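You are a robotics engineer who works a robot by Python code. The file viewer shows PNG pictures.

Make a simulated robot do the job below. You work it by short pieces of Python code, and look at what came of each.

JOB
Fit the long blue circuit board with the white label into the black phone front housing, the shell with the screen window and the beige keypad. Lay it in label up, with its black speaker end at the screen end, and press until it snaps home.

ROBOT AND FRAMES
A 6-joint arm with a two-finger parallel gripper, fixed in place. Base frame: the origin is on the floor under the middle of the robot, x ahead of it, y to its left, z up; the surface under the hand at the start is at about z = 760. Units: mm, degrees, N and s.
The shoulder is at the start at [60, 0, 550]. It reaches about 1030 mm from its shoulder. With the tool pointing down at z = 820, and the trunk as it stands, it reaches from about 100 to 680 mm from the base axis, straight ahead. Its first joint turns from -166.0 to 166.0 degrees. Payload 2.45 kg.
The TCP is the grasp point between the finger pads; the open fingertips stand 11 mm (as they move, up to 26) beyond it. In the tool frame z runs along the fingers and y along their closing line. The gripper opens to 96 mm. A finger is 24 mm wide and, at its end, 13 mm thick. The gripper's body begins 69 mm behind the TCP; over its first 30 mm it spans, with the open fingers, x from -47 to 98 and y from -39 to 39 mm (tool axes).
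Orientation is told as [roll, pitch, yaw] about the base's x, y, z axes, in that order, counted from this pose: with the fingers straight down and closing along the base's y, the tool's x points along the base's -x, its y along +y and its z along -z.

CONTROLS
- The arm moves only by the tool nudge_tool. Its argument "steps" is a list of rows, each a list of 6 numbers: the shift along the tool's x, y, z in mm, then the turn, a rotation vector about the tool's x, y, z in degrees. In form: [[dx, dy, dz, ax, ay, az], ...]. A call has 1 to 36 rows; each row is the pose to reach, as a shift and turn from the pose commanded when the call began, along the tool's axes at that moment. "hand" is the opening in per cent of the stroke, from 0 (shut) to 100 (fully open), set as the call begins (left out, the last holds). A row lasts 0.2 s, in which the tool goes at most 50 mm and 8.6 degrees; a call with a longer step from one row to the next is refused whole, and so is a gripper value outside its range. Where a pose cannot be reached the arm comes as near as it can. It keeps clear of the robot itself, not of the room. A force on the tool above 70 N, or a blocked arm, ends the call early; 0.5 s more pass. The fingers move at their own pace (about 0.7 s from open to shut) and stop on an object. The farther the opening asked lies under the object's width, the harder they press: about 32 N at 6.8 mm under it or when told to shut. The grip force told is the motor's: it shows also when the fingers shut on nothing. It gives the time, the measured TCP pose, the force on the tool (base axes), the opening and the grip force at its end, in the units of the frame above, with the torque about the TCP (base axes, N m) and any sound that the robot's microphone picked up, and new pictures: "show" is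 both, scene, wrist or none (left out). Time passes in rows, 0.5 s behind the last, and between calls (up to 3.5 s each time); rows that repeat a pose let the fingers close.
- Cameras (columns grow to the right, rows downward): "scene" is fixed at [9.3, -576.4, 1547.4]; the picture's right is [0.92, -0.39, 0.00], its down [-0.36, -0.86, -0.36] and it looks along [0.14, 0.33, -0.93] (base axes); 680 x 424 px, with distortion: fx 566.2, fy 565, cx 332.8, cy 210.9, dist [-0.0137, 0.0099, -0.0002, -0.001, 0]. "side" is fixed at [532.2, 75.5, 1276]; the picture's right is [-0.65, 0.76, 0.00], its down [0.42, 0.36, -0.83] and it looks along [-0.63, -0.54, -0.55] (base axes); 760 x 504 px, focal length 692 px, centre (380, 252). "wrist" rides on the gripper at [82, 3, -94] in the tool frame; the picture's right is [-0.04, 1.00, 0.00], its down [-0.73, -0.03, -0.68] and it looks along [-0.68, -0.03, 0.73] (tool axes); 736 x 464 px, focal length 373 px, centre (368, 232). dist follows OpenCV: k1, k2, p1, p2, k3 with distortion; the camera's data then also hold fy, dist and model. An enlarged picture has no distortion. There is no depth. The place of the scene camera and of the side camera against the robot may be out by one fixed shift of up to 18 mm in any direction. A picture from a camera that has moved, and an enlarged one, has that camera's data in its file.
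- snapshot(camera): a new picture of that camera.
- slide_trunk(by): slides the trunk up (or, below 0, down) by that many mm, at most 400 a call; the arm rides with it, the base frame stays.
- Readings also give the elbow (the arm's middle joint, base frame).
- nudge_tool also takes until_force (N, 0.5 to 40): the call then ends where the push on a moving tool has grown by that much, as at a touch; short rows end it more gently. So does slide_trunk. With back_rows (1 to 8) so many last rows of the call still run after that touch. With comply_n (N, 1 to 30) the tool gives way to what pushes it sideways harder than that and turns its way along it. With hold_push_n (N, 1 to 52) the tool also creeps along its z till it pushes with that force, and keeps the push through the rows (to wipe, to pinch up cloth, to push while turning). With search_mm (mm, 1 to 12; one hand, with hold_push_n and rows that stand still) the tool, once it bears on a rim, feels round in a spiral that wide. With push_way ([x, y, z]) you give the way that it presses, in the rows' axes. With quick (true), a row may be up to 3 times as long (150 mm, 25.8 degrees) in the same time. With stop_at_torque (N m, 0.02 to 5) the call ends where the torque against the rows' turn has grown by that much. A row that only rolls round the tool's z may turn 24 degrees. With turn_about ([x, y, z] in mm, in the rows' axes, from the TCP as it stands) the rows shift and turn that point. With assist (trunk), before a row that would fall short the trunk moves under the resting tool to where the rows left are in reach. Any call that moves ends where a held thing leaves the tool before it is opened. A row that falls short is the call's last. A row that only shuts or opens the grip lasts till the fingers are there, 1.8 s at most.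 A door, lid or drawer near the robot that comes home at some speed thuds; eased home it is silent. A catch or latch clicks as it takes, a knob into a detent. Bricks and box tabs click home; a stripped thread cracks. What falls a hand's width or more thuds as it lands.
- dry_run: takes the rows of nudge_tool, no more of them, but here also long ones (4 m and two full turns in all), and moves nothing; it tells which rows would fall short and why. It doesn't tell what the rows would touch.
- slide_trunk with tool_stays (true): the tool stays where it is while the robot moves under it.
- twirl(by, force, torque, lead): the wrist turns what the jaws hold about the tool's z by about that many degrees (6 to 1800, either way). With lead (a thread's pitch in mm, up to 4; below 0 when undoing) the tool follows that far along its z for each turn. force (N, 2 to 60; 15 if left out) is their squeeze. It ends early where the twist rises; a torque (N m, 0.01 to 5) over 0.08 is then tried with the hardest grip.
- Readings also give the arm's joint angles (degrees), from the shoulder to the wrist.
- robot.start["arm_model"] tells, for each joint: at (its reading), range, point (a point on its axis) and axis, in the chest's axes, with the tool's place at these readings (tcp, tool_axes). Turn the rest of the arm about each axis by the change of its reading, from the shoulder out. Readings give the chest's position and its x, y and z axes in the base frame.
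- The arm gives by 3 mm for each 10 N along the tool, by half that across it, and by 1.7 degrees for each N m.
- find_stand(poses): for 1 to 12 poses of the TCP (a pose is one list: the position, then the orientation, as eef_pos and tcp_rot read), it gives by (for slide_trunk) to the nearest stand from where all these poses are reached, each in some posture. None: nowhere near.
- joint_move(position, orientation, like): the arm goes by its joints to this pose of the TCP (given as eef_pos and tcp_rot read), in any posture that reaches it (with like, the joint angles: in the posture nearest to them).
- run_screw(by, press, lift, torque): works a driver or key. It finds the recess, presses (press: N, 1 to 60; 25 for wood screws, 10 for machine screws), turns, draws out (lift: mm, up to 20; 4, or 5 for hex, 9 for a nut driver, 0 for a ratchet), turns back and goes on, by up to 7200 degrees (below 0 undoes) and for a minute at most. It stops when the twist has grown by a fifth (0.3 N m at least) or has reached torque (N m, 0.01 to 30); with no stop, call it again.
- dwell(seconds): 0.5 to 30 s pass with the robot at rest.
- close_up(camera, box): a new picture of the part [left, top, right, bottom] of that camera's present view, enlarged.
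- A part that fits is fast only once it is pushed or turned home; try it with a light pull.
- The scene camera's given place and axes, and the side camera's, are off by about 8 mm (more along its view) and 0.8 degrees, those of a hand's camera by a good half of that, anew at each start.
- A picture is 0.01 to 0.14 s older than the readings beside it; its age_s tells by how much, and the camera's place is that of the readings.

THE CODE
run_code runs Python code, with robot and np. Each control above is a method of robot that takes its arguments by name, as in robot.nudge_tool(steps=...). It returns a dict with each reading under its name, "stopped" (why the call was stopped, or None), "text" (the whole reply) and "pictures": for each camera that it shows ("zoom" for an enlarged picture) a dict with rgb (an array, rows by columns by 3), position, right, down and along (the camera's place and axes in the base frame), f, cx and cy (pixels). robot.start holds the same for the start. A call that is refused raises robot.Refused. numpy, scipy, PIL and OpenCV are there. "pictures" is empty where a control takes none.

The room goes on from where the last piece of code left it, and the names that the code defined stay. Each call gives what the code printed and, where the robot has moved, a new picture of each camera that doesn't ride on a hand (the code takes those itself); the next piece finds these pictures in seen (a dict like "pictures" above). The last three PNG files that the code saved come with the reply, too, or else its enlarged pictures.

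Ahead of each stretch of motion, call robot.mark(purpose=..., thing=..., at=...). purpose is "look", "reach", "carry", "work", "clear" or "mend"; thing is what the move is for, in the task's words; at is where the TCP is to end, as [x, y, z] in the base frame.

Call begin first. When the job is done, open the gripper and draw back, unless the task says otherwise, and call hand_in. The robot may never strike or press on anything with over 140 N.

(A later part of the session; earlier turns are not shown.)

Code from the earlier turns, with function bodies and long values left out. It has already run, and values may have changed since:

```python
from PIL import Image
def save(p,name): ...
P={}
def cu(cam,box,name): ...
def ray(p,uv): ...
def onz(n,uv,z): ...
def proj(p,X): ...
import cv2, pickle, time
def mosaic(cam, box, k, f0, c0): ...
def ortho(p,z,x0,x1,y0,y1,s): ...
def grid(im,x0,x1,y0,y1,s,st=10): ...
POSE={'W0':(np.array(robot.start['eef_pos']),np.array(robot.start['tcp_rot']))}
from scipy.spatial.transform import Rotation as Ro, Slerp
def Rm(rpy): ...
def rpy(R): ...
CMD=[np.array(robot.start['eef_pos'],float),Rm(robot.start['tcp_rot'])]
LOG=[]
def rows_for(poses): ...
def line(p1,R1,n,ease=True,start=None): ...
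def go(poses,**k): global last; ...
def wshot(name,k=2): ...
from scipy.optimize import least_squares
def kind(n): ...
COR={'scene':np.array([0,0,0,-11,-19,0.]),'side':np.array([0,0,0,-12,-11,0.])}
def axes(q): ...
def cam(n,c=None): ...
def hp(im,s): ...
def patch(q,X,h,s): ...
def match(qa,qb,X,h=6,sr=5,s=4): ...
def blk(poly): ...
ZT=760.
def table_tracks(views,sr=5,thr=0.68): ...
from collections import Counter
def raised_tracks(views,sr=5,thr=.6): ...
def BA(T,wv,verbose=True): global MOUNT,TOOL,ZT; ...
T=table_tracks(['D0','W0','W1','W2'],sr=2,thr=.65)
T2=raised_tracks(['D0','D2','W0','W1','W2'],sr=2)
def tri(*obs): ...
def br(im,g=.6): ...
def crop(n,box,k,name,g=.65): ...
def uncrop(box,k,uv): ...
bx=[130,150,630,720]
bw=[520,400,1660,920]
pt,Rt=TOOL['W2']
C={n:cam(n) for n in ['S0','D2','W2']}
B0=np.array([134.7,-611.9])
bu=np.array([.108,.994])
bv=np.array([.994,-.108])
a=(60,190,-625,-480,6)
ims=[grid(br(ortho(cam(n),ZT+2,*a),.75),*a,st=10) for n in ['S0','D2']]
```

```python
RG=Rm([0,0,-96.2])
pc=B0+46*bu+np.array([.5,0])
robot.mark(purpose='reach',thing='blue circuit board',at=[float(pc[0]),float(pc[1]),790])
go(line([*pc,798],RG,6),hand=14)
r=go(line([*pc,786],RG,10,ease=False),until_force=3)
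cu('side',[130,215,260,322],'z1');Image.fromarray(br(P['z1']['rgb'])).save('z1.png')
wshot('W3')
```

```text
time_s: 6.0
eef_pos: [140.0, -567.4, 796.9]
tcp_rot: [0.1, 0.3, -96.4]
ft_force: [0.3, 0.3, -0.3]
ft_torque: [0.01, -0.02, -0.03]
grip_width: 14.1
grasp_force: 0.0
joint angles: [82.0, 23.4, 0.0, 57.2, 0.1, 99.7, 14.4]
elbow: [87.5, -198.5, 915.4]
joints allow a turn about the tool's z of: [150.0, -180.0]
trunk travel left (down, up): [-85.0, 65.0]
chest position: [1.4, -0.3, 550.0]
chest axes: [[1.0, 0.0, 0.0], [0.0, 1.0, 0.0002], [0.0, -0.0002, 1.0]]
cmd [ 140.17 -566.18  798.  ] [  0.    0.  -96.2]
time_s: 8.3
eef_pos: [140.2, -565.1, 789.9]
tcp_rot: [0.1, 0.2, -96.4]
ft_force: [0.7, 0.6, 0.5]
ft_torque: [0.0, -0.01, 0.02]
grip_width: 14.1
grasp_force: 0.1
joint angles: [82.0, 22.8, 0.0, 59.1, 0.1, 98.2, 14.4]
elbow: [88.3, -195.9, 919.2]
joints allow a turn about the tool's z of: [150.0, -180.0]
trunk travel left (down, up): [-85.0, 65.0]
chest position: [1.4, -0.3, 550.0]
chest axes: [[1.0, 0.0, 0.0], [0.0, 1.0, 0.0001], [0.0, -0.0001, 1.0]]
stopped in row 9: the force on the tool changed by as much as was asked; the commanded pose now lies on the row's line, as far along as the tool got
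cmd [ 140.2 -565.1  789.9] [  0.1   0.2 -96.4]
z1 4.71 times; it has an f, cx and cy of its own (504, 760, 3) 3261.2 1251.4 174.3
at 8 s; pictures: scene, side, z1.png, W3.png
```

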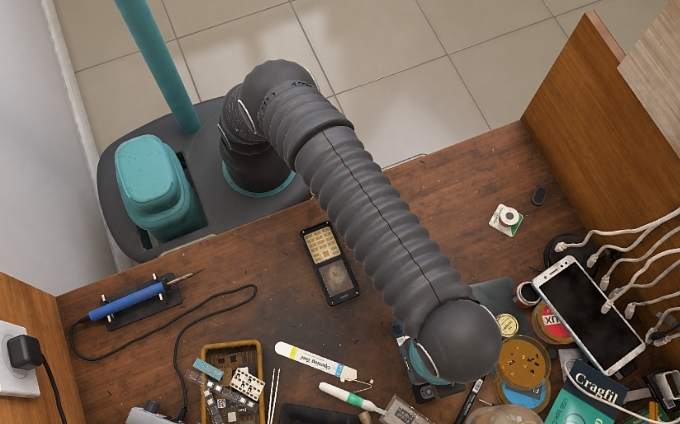

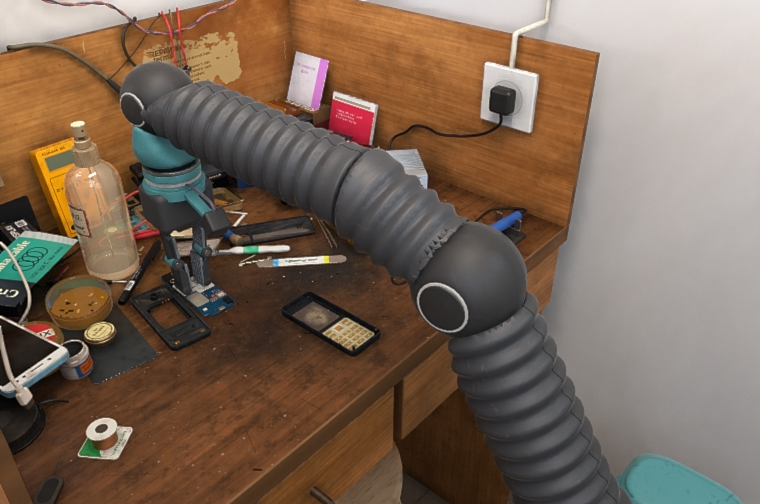

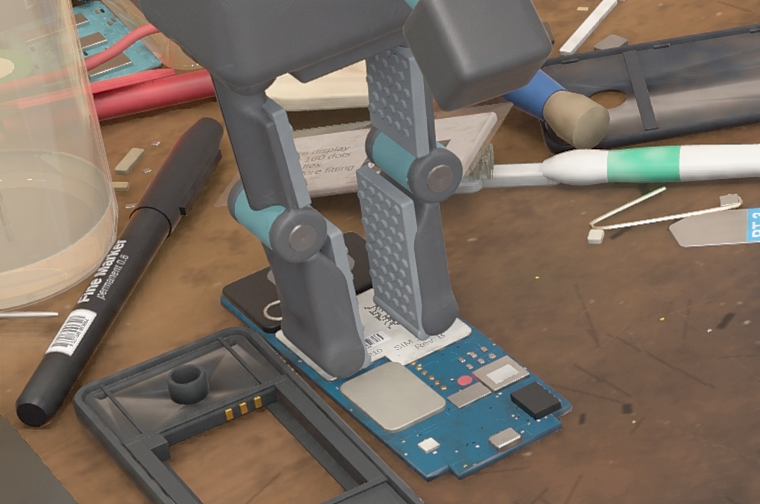

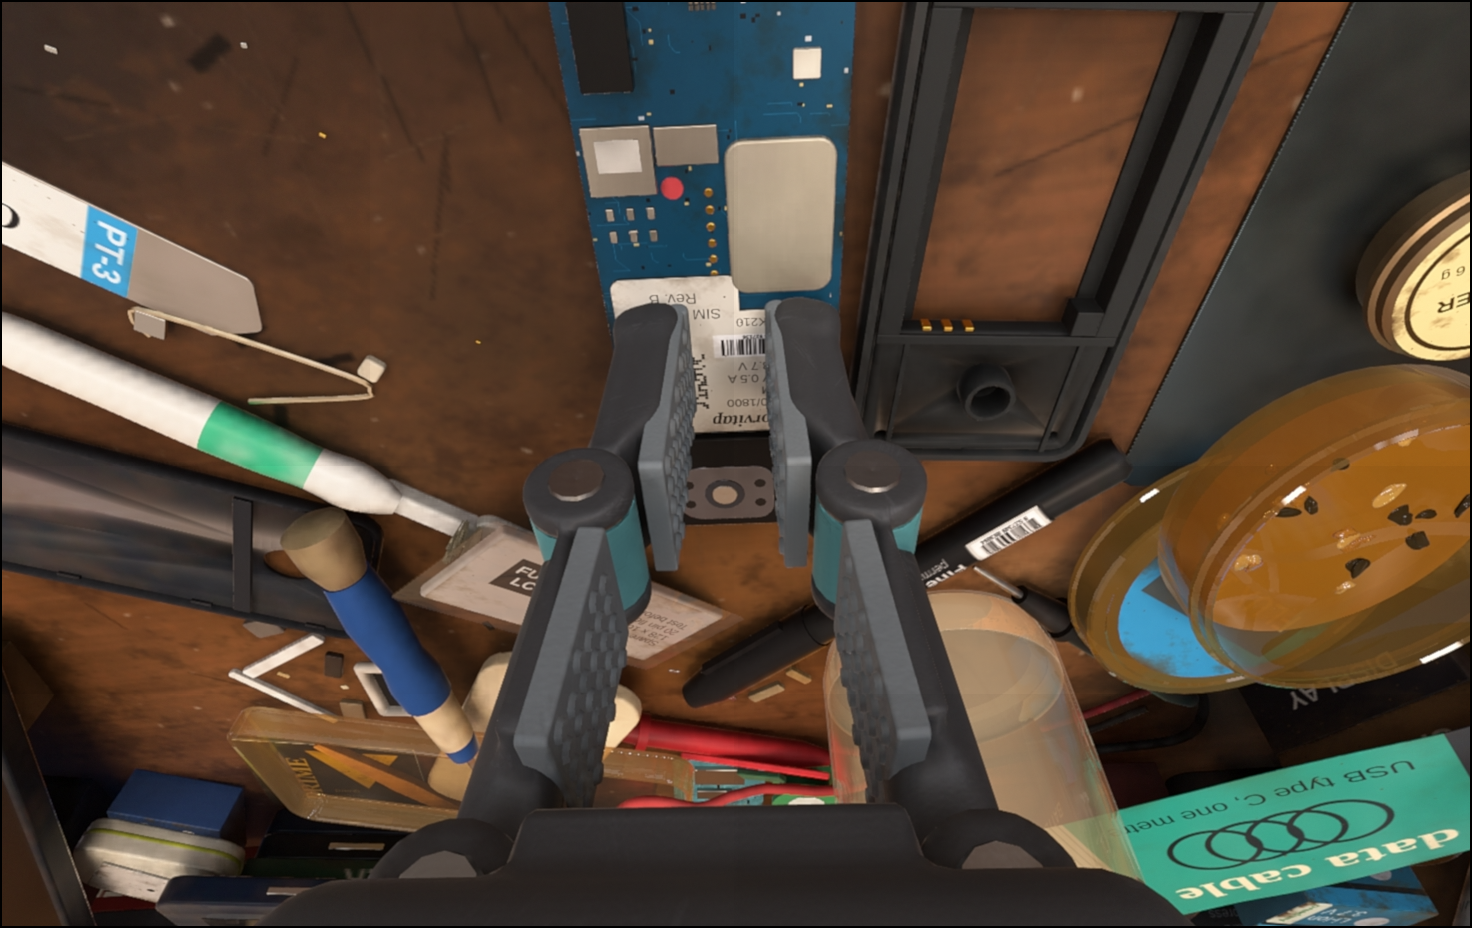

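```python
CMD[0]=np.array([*pc,789.9]);CMD[1]=RG
def go(poses,**k):
    global last
    p0=CMD[0].copy()
    r=robot.nudge_tool(steps=rows_for(poses),**k);last=r;LOG.append(r);m=np.array(r['eef_pos'],float)
    if r['stopped'] is None: CMD[0],CMD[1]=np.array(poses[-1][0],float),poses[-1][1]
    else:
        d=poses[-1][0]-p0;t=np.clip((m-p0)@d/max(d@d,1e-9),0,1);CMD[0]=p0+t*d;CMD[1]=poses[min(len(poses)-1,int(t*len(poses)))][1]
    if 'hold_push_n' in k: CMD[0][2]=m[2]
    print('\n'.join(l for l in r['text'].split('\n') if not l.startswith(('elbow','joints allow','trunk','chest'))));print('cmd',CMD[0],rpy(CMD[1]))
    return r
pd_=pc-18*bv+21*bu
robot.mark(purpose='work',thing='blue circuit board',at=[float(pd_[0]),float(pd_[1]),790])
r=go([(CMD[0].copy(),RG)]*2+line([*pd_,789.9],RG,8),hold_push_n=5)
cu('side',[150,215,280,322],'z1');Image.fromarray(br(P['z1']['rgb'])).save('z1.png')
wshot('W4')
```

```text
time_s: 10.6
eef_pos: [124.3, -543.0, 789.4]
tcp_rot: [0.1, 0.1, -96.4]
ft_force: [0.7, -1.0, 6.5]
ft_torque: [-0.02, 0.01, 0.01]
grip_width: 14.1
grasp_force: 0.1
joint angles: [83.2, 18.4, 0.0, 65.8, 0.2, 95.9, 13.1]
cmd [ 124.54 -543.36  789.4 ] [  0.    0.  -96.2]
z1 4.71 times; it has an f, cx and cy of its own (504, 760, 3) 3261.2 1157.2 174.3
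at 11 s; pictures: scene, side, z1.png, W4.png
```

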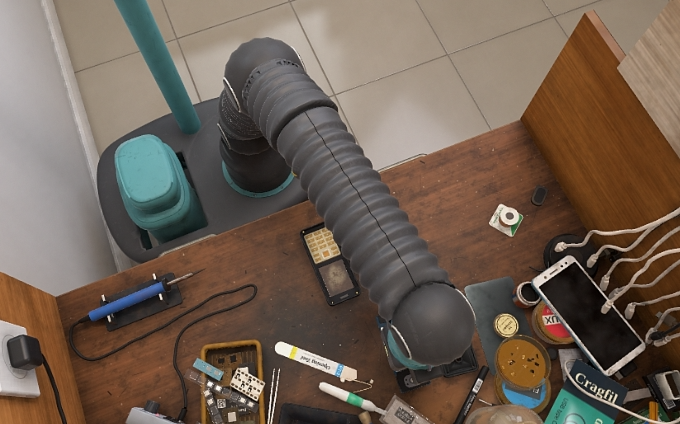

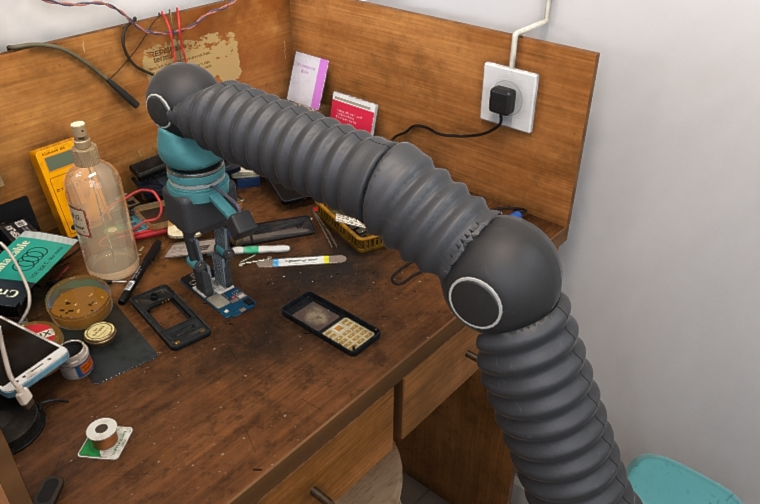

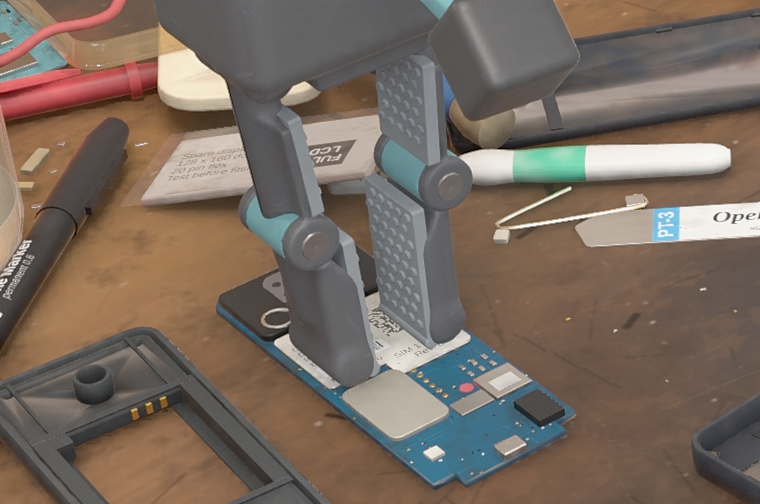

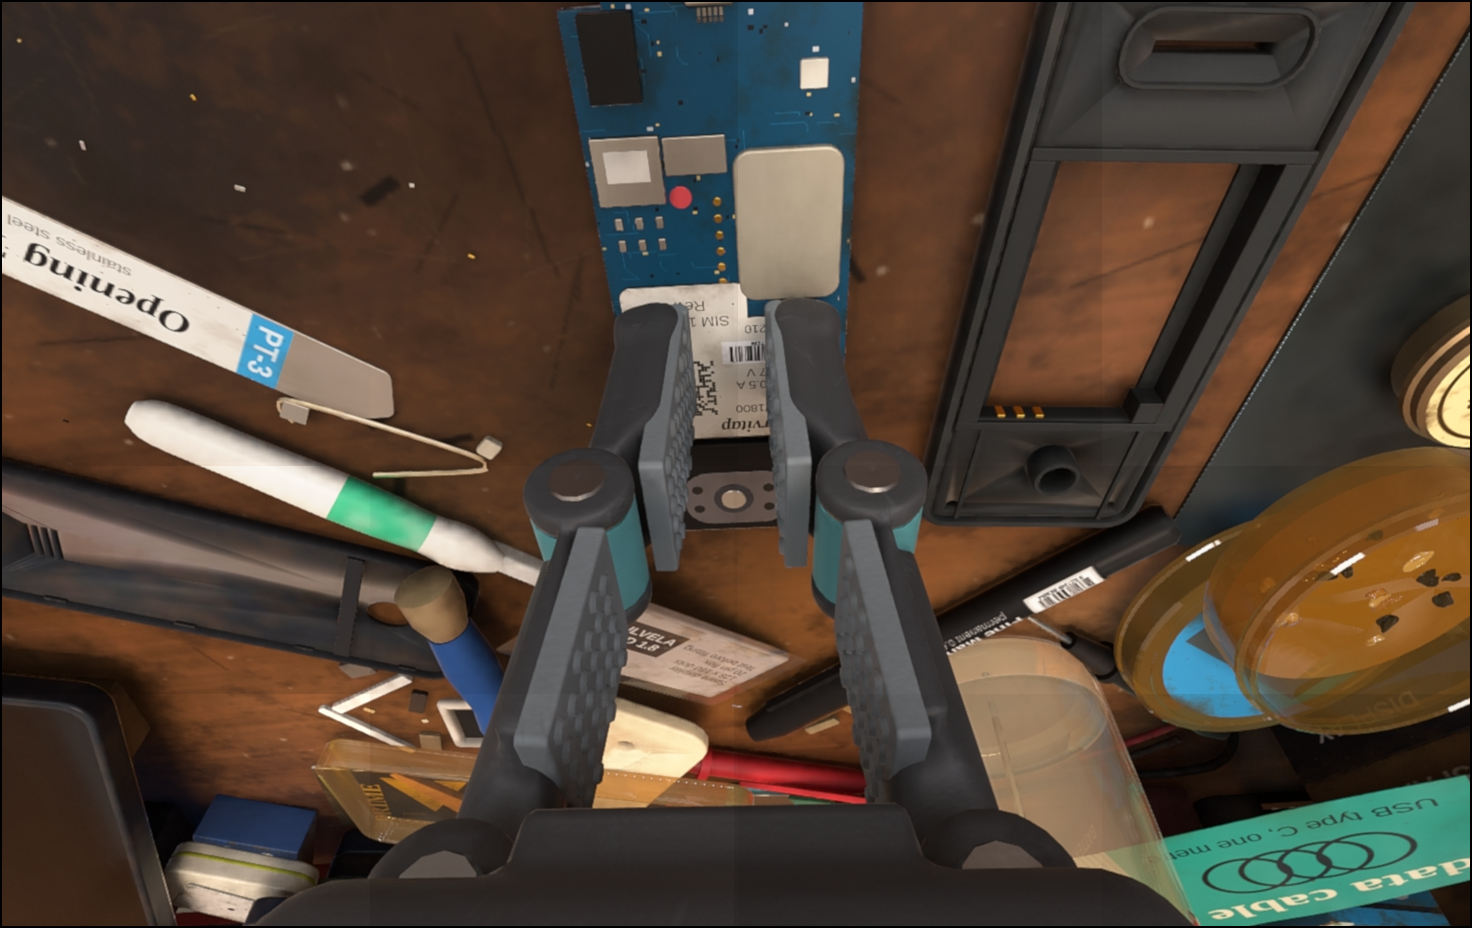

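```python
BREF=(np.array([140.4,-555.65,ZT]),Ro.from_euler('z',-5.9,degrees=True).as_matrix())
REFC={n:cam(n) for n in ['S0','D2','W2','S2','W1']}
def ppatch(q,pose,Xb,h,s):
    n=int(round(2*h*s));g=(np.arange(n)-(n-1)/2)/s;X,Y=np.meshgrid(g,-g)
    pts=(np.stack([X.ravel(),Y.ravel(),0*X.ravel()],1)+Xb)@pose[1].T+pose[0];uv=proj(q,pts).astype(np.float32)
    return hp(cv2.remap(q['rgb'],uv[:,0].reshape(X.shape),uv[:,1].reshape(X.shape),cv2.INTER_CUBIC),s)
def pmatch(qa,pa,qb,pb,Xb,h=3,sr=3,s=6):
    Xw=pb[1]@Xb+pb[0];uv=proj(qb,Xw);H,W=qb['rgb'].shape[:2]
    if not(20<uv[0]<W-20 and 20<uv[1]<H-20) or (Xw-qb['position'])@qb['along']<1: return None
    A=ppatch(qa,pa,Xb,h+3,s)[3*s:-3*s,3*s:-3*s];B=ppatch(qb,pb,Xb,h+sr+2,s)[2*s:-2*s,2*s:-2*s]
    r=cv2.matchTemplate(B,A,cv2.TM_CCOEFF_NORMED);_,m,_,(i,j)=cv2.minMaxLoc(r)
    if not(0<i<r.shape[1]-1 and 0<j<r.shape[0]-1): return None
    hx=r[j,i-1]-2*m+r[j,i+1];hy=r[j-1,i]-2*m+r[j+1,i];hxy=(r[j+1,i+1]+r[j-1,i-1]-r[j+1,i-1]-r[j-1,i+1])/4
    Hs=np.array([[hx,hxy],[hxy,hy]]);ev=np.linalg.eigvalsh(-Hs)
    if ev[0]<0.12*ev[1]: return None
    d=-np.linalg.solve(Hs,[(r[j,i+1]-r[j,i-1])/2,(r[j+1,i]-r[j-1,i])/2])
    Y=Xb+np.array([(i+d[0])/s-sr,-((j+d[1])/s-sr),0]);return proj(qb,pb[1]@Y+pb[0]),m
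BP=[]
for s_,t_,h in [(12,-8,5),(12,8,5),(12,-2,5.3),(22,14,5.2),(31,5,3.3),(31,11,3.3),(37,8,3.3),(38,15,3.3),(42,-10,3.3),(38,-14,3.3),(46,-14,3.3),(46,-6,3.3),(38,-6,3.3),(44,8,3.3),(51,4,3.3),(53,14,3.3),(58,-12,3.3),(61,-5,3.3),(68,-1,2.5),(75,-1,2.5),(80,-7,2.5),(74,-15,2.6),(74,-11,2.6),(86,-15,3.3),(98,14.5,3),(102,-8,2),(108,11,2),(108,0,4.5),(94,17,2),(92,-10,2.2),(103,7,2.1)]:
    X=np.r_[B0+s_*bu+t_*bv,ZT+h];ob=[('S0',proj(REFC['S0'],X))]
    for n in ['D2','W2']:
        m=match(REFC['S0'],REFC[n],X,h=3,sr=2,s=6)
        if m and m[1]>.5:ob.append((n,m[0]))
    if len(ob)>1:
        x,e=tri(*ob)
        if max(e)<.3: X=x
    BP.append(BREF[1].T@(X-BREF[0]))
def track(names,pose,pts=None,ref=None,refs=None,srs=(3,1),thr=.62,flat=False,label='board'):
    pts=BP if pts is None else pts;ref=ref or BREF;refs=refs or {'scene':'S0','side':'D2','w':'W2'}
    for sr in srs:
        ob=[]
        for n in names:
            q=cam(n);qa=REFC[refs.get(kind(n),refs['w'])]
            for Xb in pts:
                m=pmatch(qa,ref,q,pose,Xb,sr=sr)
                if m and m[1]>thr: ob.append((n,Xb,*ray(q,m[0])))
        Xs=np.array([o[1] for o in ob]);Os=np.array([o[2] for o in ob]);Ds=np.array([o[3] for o in ob])
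        def mk(x): return pose[0]+x[3:],Ro.from_rotvec(x[:3],degrees=True).as_matrix()@pose[1]
        def res(x):
            p,R=mk(x);return np.r_[np.cross(Xs@R.T+p-Os,Ds).ravel(),x*(np.array([10,10,.01,.01,.01,10]) if flat else .01)]
        so=least_squares(res,np.zeros(6),loss='soft_l1',f_scale=.1);so=least_squares(res,so.x,loss='cauchy',f_scale=.1);pose=mk(so.x)
    e=np.linalg.norm(res(so.x)[:-6].reshape(-1,3),axis=1)
    print(label,pose[0],'h',round(pose[0][2]-ZT,2),Ro.from_matrix(pose[1]).as_euler('xyz',degrees=True),Counter(o[0] for o,ee in zip(ob,e) if ee<.25),len(ob),'med',np.median(e).round(3))
    return pose
ID=(np.zeros(3),np.eye(3))
WP=[t['X'] for t in T]+[t['X'] for t in T2 if t['name'] in('g1','g2','tin','spool','pt3','tool')]
a=(-10,240,-630,-400,4);O=ortho(REFC['S0'],ZT,*a);mask=np.full(O.shape[:2],255,np.uint8)
for poly in [[(50,-400),(111,-400),(111,-451),(50,-451)],[(118,-493),(172,-496),(176,-470),(240,-470),(240,-630),(105,-630)],[(-10,-520),(40,-540),(75,-552),(110,-600),(110,-630),(-10,-630)]]: cv2.fillPoly(mask,[np.int32([[(x-a[0])*4,(a[3]-y)*4] for x,y in poly])],0)
WP+=[np.array([a[0]+u/4,a[3]-v/4,ZT+(.75 if O[int(v)-6:int(v)+7,int(u)-6:int(u)+7].mean()>130 else 0)]) for u,v in cv2.goodFeaturesToTrack(hp(O,4),120,0.0005,20,mask=mask,blockSize=9)[:,0] if u>8 and v>8]
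def locate(n,srs=(4,1)):
    COR.setdefault(n,np.array([0,-.2,.15,1.,2.,0]))
    for sr in srs:
        q=cam(n);ob=[]
        for X in WP:
            m=pmatch(REFC['S0'],ID,q,ID,X,h=5,sr=sr,s=4)
            if m and m[1]>.66: ob.append((X,m[0]))
        Xs=np.array([o[0] for o in ob]);uv=np.array([o[1] for o in ob])
        def res(c):
            q=cam(n,c);return ((proj(q,Xs)-uv)*(((Xs-q['position'])@q['along'])/q['f'])[:,None]).ravel()
        so=least_squares(res,COR[n],loss='soft_l1',f_scale=.08);so=least_squares(res,so.x,loss='cauchy',f_scale=.08);COR[n]=so.x
    e=np.linalg.norm(so.fun.reshape(-1,2),axis=1);q=cam(n);Rt=axes(q)@MOUNT[1].T;pt=q['position']-Rt@MOUNT[0];TOOL[n]=(pt,Rt)
    print(n,'tool',pt,rpy(Rt),'read',*POSE[n],'n',(e<.2).sum(),len(e),np.median(e).round(3));return pt,Rt
locate('W3');locate('W4')
bp=track(['W3'],BREF)
bp=track(['W4','z1'],(BREF[0]+np.r_[-16.5*bv+19*bu,0],BREF[1]))
```

```text
W3 tool [ 140.8  -565.4   791.43] [  0.09   0.26 -96.33] read [ 140.2 -565.1  789.9] [  0.1   0.2 -96.4] n 33 41 0.038
W4 tool [ 125.33 -542.08  791.31] [  0.15   0.17 -96.38] read [ 124.3 -543.   789.4] [  0.1   0.1 -96.4] n 45 57 0.074
board [ 140.42 -555.68  759.66] h 0.07 [-0.01  0.24 -5.93] Counter({'W3': 13}) 14 med 0.079
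board [ 126.34 -534.04  759.65] h 0.06 [-0.04 -0.13 -5.38] Counter({'z1': 18, 'W4': 16}) 35 med 0.061
at 11 s; pictures: none, as the robot has not moved
```

```python
RG=Rm([-0.1,-0.2,-95.2])
g=bp[0]+bp[1]@np.array([-.6,20-56,0]);print(g)
robot.mark(purpose='reach',thing='blue circuit board',at=[float(g[0]),float(g[1]),786])
p0=CMD[0].copy()
ps=[]
for f_,z in [(0,796),(.12,800),(.4,801),(.7,800.5),(.92,799),(1,796.5),(1,794)]:
    ps.append((np.r_[p0[:2]+(g[:2]-p0[:2])*f_,z],RG if f_>0 else CMD[1]))
r=go(ps,hand=51.5)
cu('side',[150,215,280,322],'z1');Image.fromarray(br(P['z1']['rgb'])).save('z1.png')
wshot('W5');pt,Rt=locate('W5');bp=track(['W5','z1'],bp)
def rel(bp,tool):
    print('tcp in board',bp[1].T@(tool[0]-bp[0]),Ro.from_matrix(bp[1].T@tool[1]@Rm([0,0,-90]).T).as_euler('xyz',degrees=True))
rel(bp,(pt,Rt))
```

```text
[ 122.36 -569.83  759.67]
time_s: 12.3
eef_pos: [122.4, -569.4, 792.2]
tcp_rot: [-0.1, -0.3, -95.3]
ft_force: [0.0, 0.2, 0.2]
ft_torque: [0.02, 0.02, -0.01]
grip_width: 50.0
grasp_force: 0.0
joint angles: [83.7, 22.7, 0.0, 58.9, -0.1, 98.1, 11.6]
cmd [ 122.36 -569.83  794.  ] [ -0.1  -0.2 -95.2]
z1 4.71 times; it has an f, cx and cy of its own (504, 760, 3) 3261.2 1157.2 174.3
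W5 tool [ 122.79 -568.1   793.96] [ -0.08  -0.34 -95.4 ] read [ 122.4 -569.4  792.2] [ -0.1  -0.3 -95.3] n 22 27 0.045
board [ 126.23 -533.98  759.64] h 0.04 [-0.01 -0.   -5.4 ] Counter({'z1': 29, 'W5': 19}) 48 med 0.035
tcp in board [ -0.21 -34.29  34.32] [-0.33  0.08 -0.01]
at 12 s; pictures: scene, side, z1.png, W5.png
```

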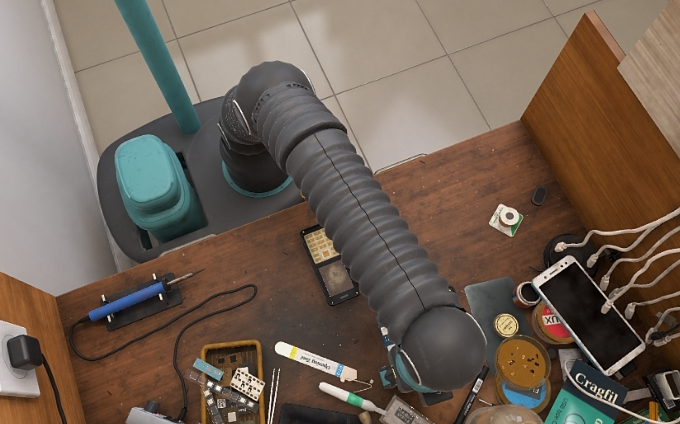

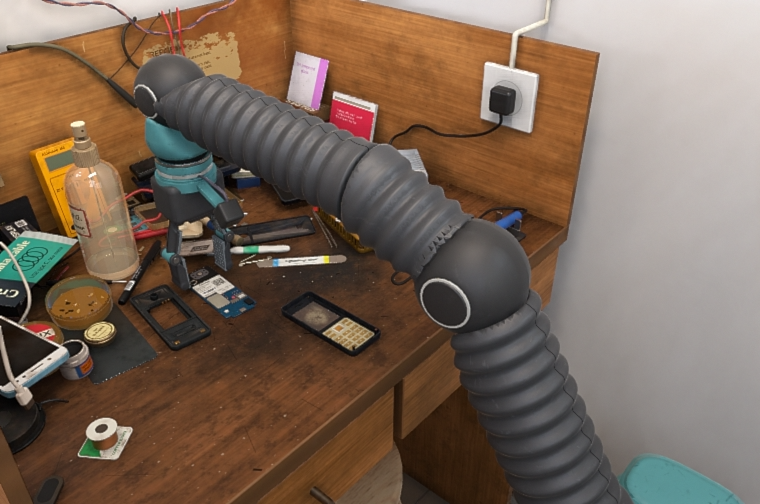

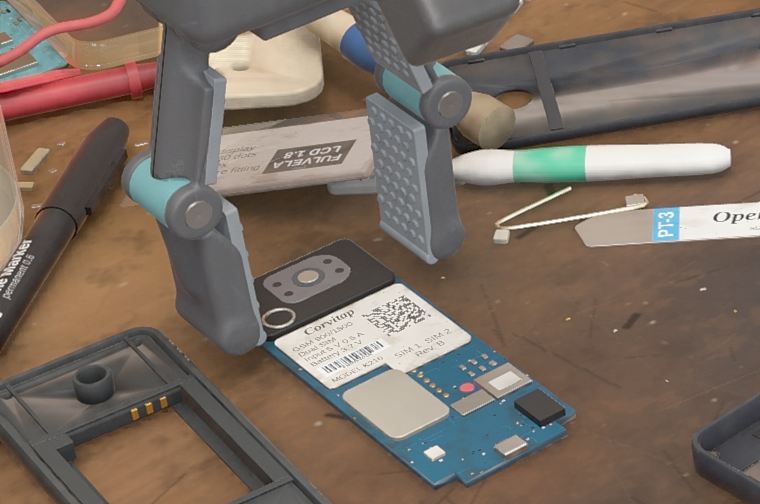

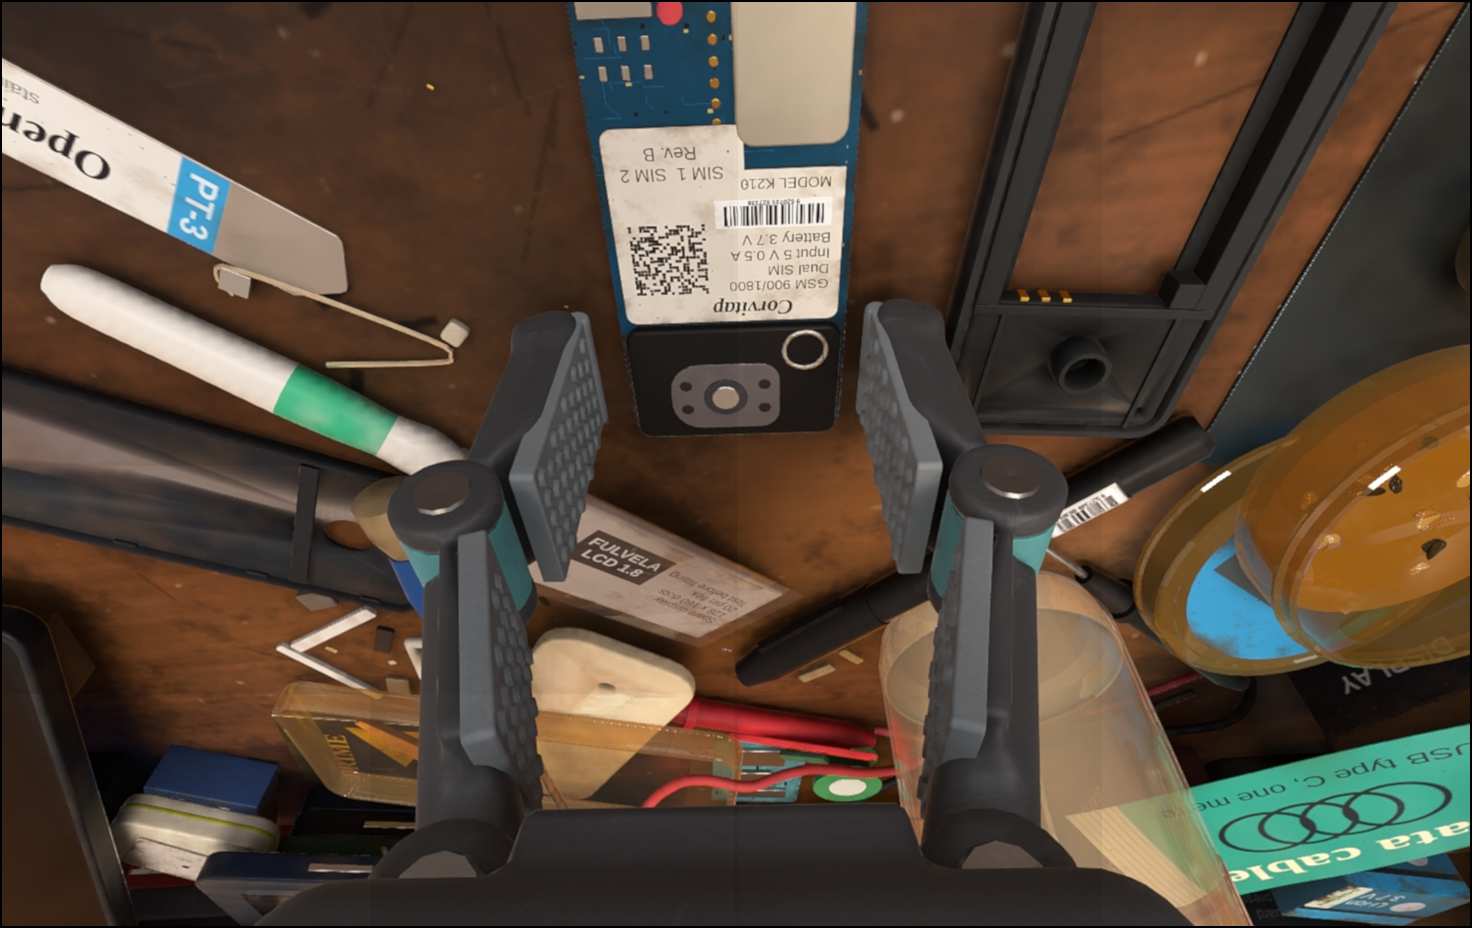

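```python
RG=Rm([-0.1,0.05,-95.2])
r=go(line([CMD[0][0],CMD[0][1]-.5,783.5],RG,8,ease=False),until_force=2)
cu('side',[150,215,280,322],'z1');Image.fromarray(br(P['z1']['rgb'])).save('z1.png')
wshot('W6');pt,Rt=locate('W6');bp=track(['W6','z1'],bp);rel(bp,(pt,Rt))
```

```text
time_s: 14.5
eef_pos: [122.4, -571.2, 784.9]
tcp_rot: [-0.1, -0.3, -95.3]
ft_force: [-0.1, 0.4, 0.5]
ft_torque: [0.03, -0.02, -0.02]
grip_width: 50.0
grasp_force: 0.1
joint angles: [83.7, 22.5, 0.0, 60.5, -0.1, 96.7, 11.7]
stopped in row 8: the force on the tool changed by as much as was asked; the commanded pose now lies on the row's line, as far along as the tool got
cmd [ 122.36 -570.26  784.86] [ -0.1    0.02 -95.2 ]
z1 4.71 times; it has an f, cx and cy of its own (504, 760, 3) 3261.2 1157.2 174.3
W6 tool [ 123.24 -568.72  786.21] [  0.02  -0.27 -95.42] read [ 122.4 -571.2  784.9] [ -0.1  -0.3 -95.3] n 20 28 0.051
board [ 126.23 -534.03  759.62] h 0.03 [-0.05 -0.04 -5.36] Counter({'z1': 29, 'W6': 20}) 50 med 0.054
tcp in board [  0.28 -34.83  26.55] [-0.23  0.02 -0.06]
at 14 s; pictures: scene, side, z1.png, W6.png
```

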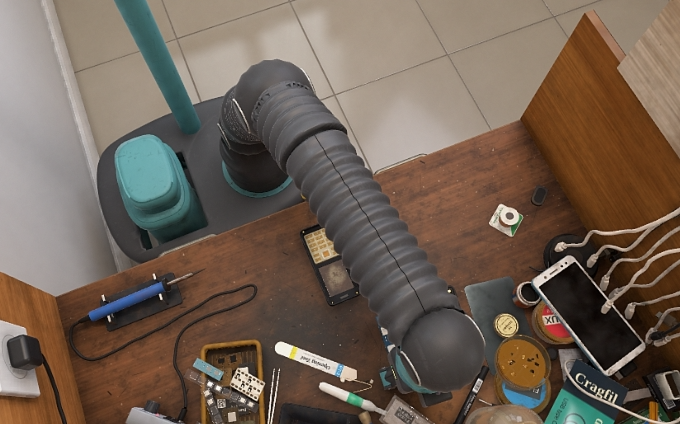

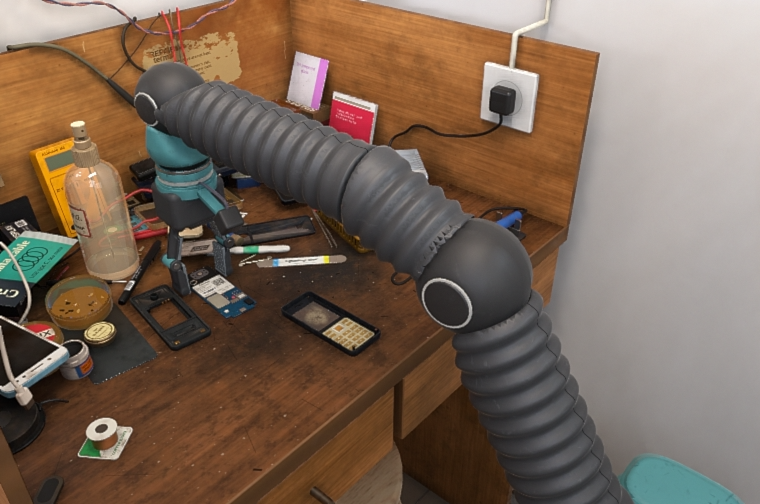

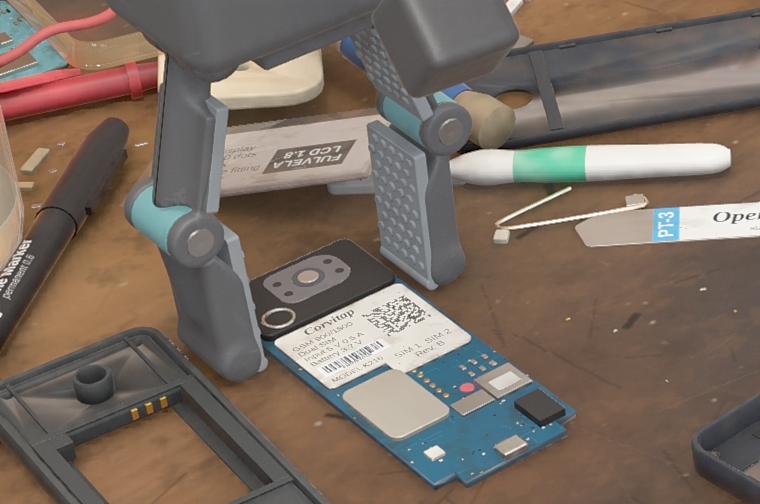

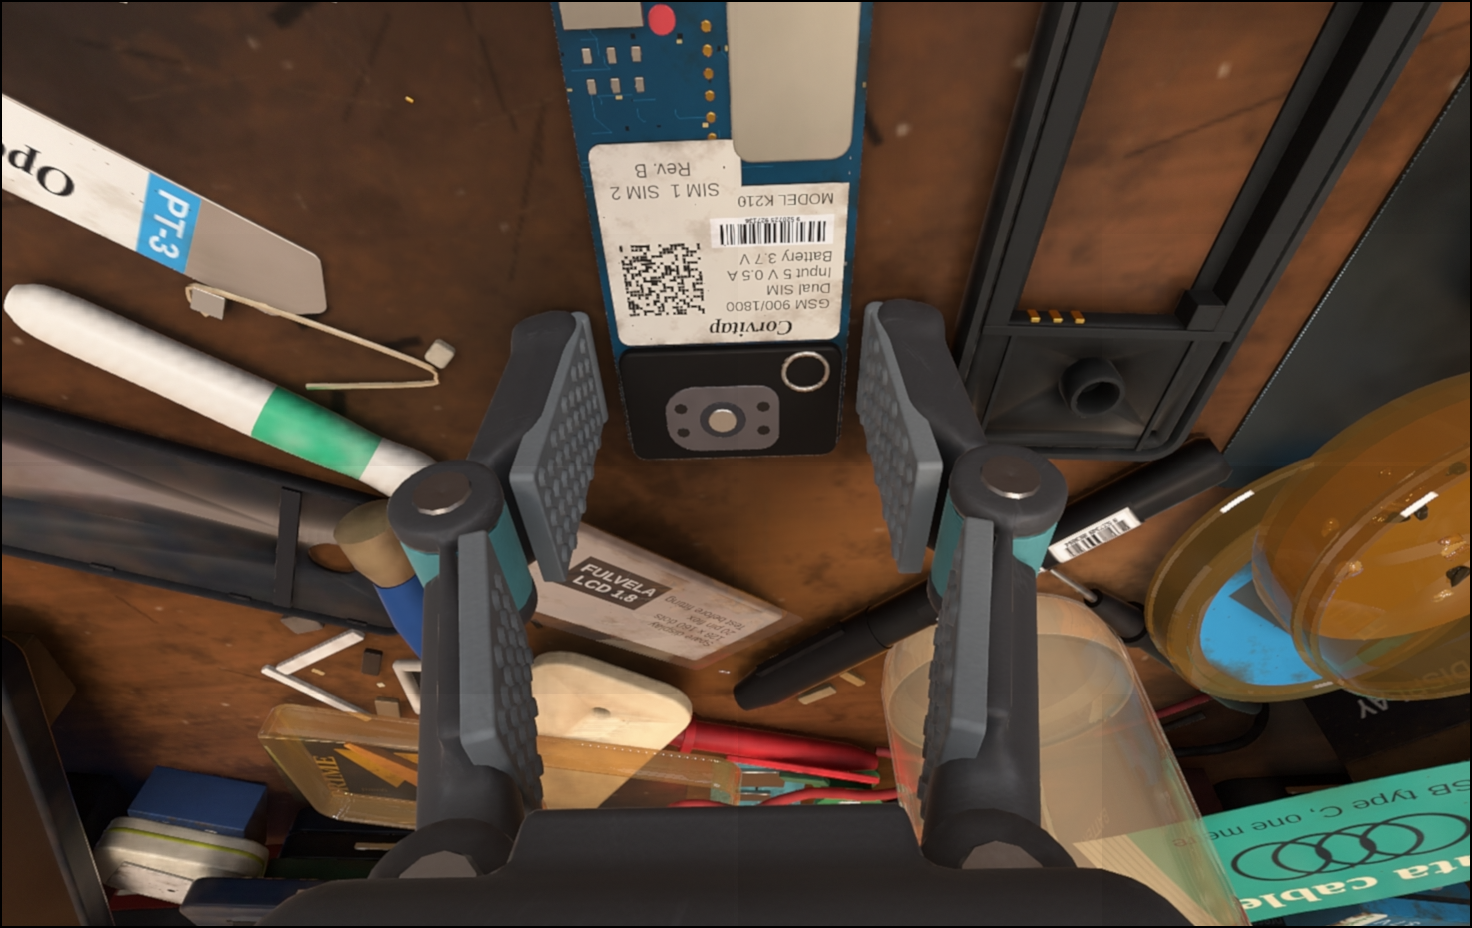

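```python
CMD[0][2]=786.2
r=go([(CMD[0].copy(),CMD[1])]*3,hand=38)
cu('side',[150,215,280,322],'z1');Image.fromarray(br(P['z1']['rgb'])).save('z1.png')
wshot('W7');pt,Rt=locate('W7');bp=track(['W7','z1'],bp);rel(bp,(pt,Rt))
```

```text
time_s: 15.8
eef_pos: [123.1, -569.1, 784.9]
tcp_rot: [0.1, 0.0, -95.2]
ft_force: [-0.3, 0.3, 2.7]
mean force: [-0.12, 0.17, 2.17]
ft_torque: [0.04, -0.01, -0.02]
grip_width: 44.1
grasp_force: 30.8
joint angles: [83.7, 22.6, 0.0, 60.1, 0.1, 97.2, 11.6]
cmd [ 122.36 -570.26  786.2 ] [ -0.1    0.02 -95.2 ]
z1 4.71 times; it has an f, cx and cy of its own (504, 760, 3) 3261.2 1157.2 174.3
W7 tool [ 123.21 -568.27  786.94] [  0.1    0.05 -95.41] read [ 123.1 -569.1  784.9] [  0.1   0.  -95.2] n 22 28 0.052
board [ 126.02 -534.08  759.61] h 0.01 [ 0.   -0.02 -5.63] Counter({'z1': 29, 'W7': 19}) 49 med 0.04
tcp in board [  0.56 -34.3   27.33] [ 0.05 -0.08  0.23]
at 16 s; pictures: scene, side, z1.png, W7.png
```

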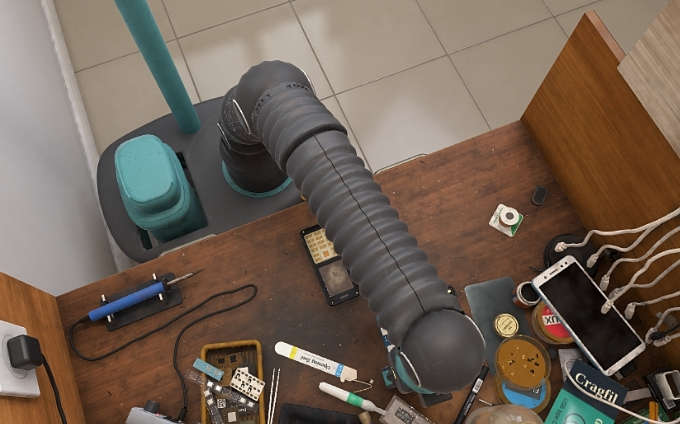

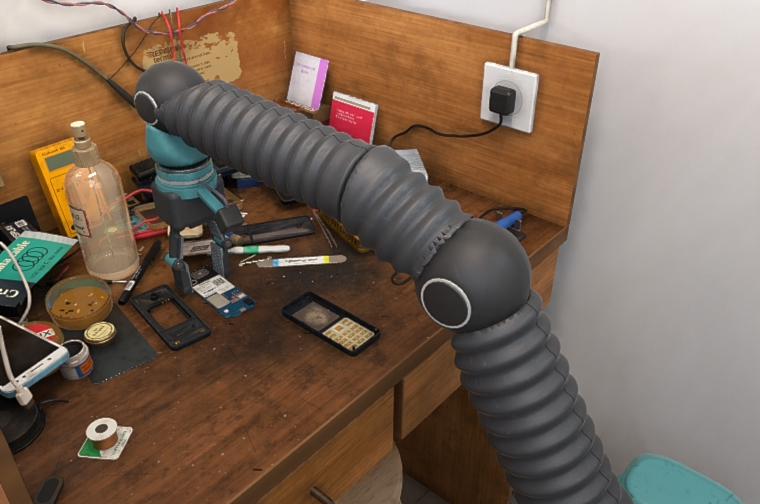

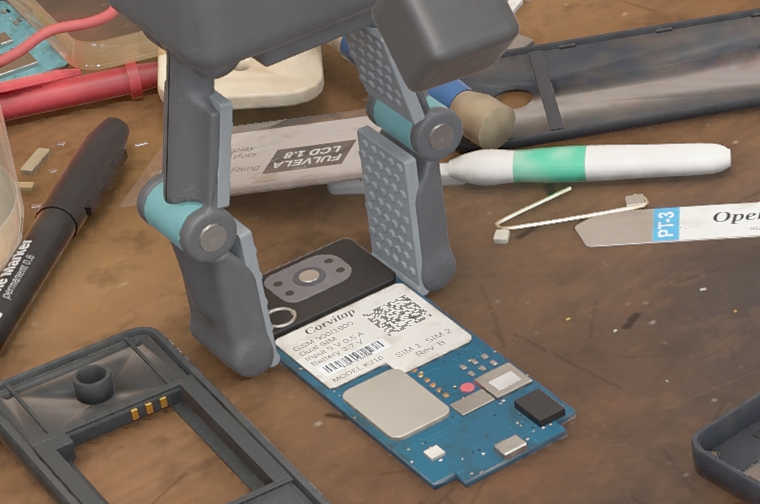

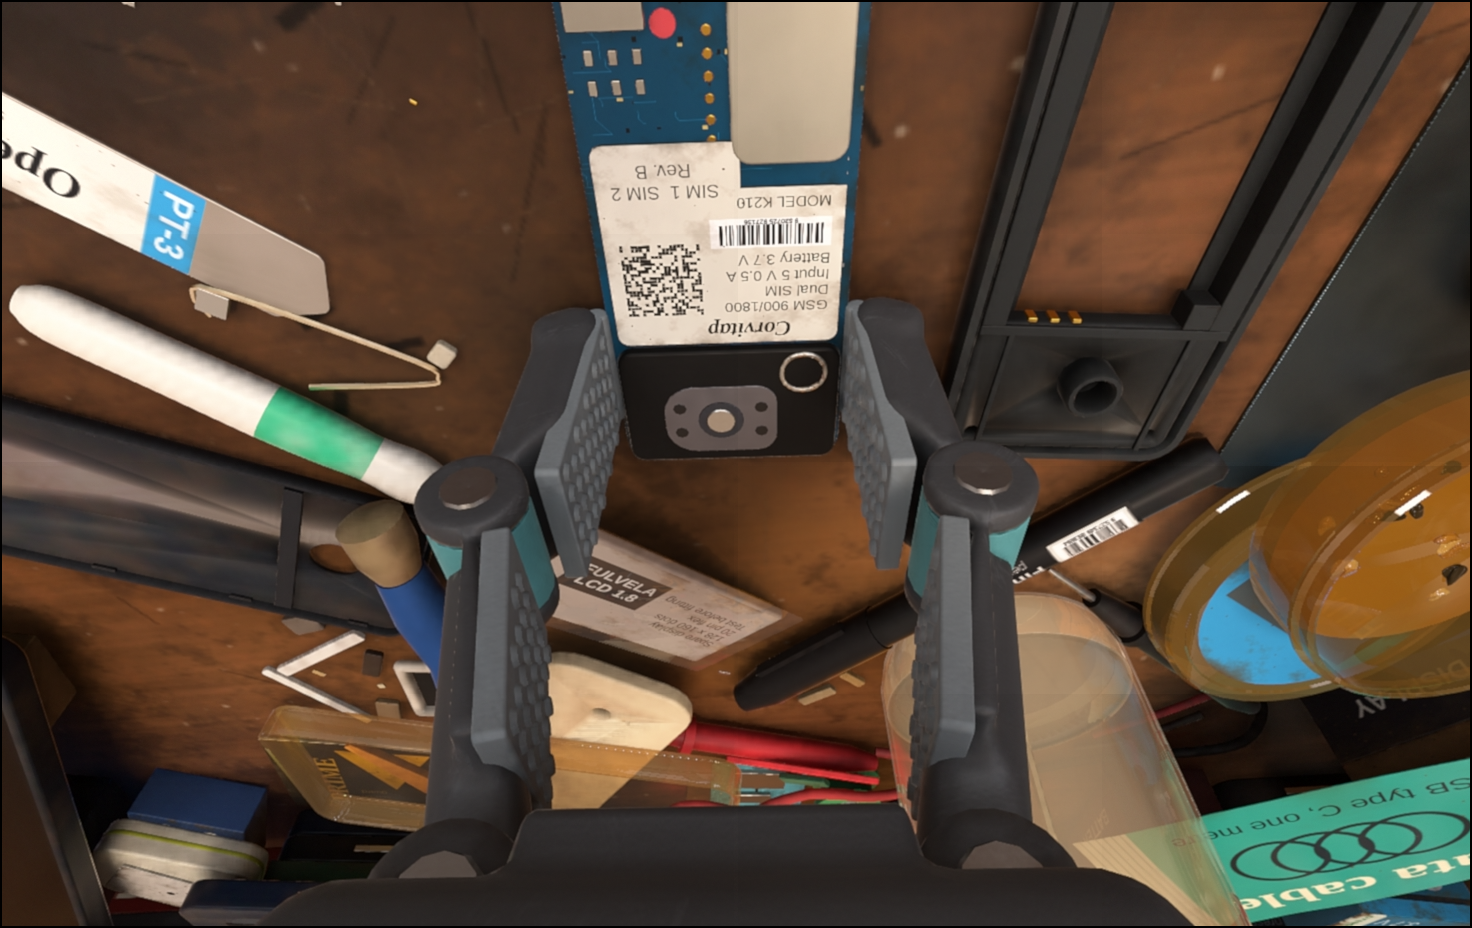

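```python
HREF=(np.array([80.6,-385.0,ZT]),Ro.from_euler('z',-.08,degrees=True).as_matrix())
def tool_for(btarget,bp,tool):
    Rr=btarget[1]@bp[1].T;return btarget[0]+Rr@(tool[0]-bp[0]),Rr@tool[1]
def btarget(h,tilt=-2.7,H=None):
    H=H or HREF
    return H[0]+np.array([0,0,h]),H[1]@Ro.from_euler('x',tilt,degrees=True).as_matrix()
pT,RT=tool_for(btarget(7.6),bp,(pt,Rt));print(pT,rpy(RT))
robot.mark(purpose='carry',thing='blue circuit board',at=[float(v) for v in pT])
p0=CMD[0].copy();Rc=CMD[1]
ps=[(p0+np.array(d),Rc) for d in [(0,0,2),(0,0,7),(-.5,1.5,14),(-1.5,5,21),(-3,11,26),(-4.5,17,28)]]
tool0=(pt,Rt)
r=go(ps)
cu('side',[150,205,290,322],'z1');Image.fromarray(br(P['z1']['rgb'])).save('z1.png')
wshot('W8');pt,Rt=locate('W8')
def carry(bp,t0,t1):
    Rr=t1[1]@t0[1].T;return t1[0]+Rr@(bp[0]-t0[0]),Rr@bp[1]
bp=track(['W8','z1'],carry(bp,tool0,(pt,Rt)));rel(bp,(pt,Rt))
```

```text
[  81.12 -417.97  796.11] [  0.07  -2.65 -89.85]
time_s: 17.5
eef_pos: [118.8, -552.3, 812.5]
tcp_rot: [0.1, 0.0, -95.2]
ft_force: [-0.1, 0.1, 0.3]
ft_torque: [-0.01, 0.02, -0.01]
grip_width: 44.1
grasp_force: 30.6
joint angles: [84.0, 20.9, 0.0, 58.7, 0.1, 100.5, 11.4]
cmd [ 117.86 -553.26  814.2 ] [ -0.1    0.02 -95.2 ]
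z1 4.31 times; it has an f, cx and cy of its own (504, 760, 3) 2982.5 1069.2 202.5
W8 tool [ 119.38 -551.6   813.64] [  0.    -0.06 -95.4 ] read [ 118.8 -552.3  812.5] [  0.1   0.  -95.2] n 37 41 0.066
board [ 122.16 -517.37  786.47] h 26.88 [ 0.    0.1  -5.65] Counter({'z1': 26, 'W8': 19}) 48 med 0.044
tcp in board [  0.55 -34.34  27.17] [-0.07 -0.1   0.25]
at 18 s; pictures: scene, side, z1.png, W8.png
```

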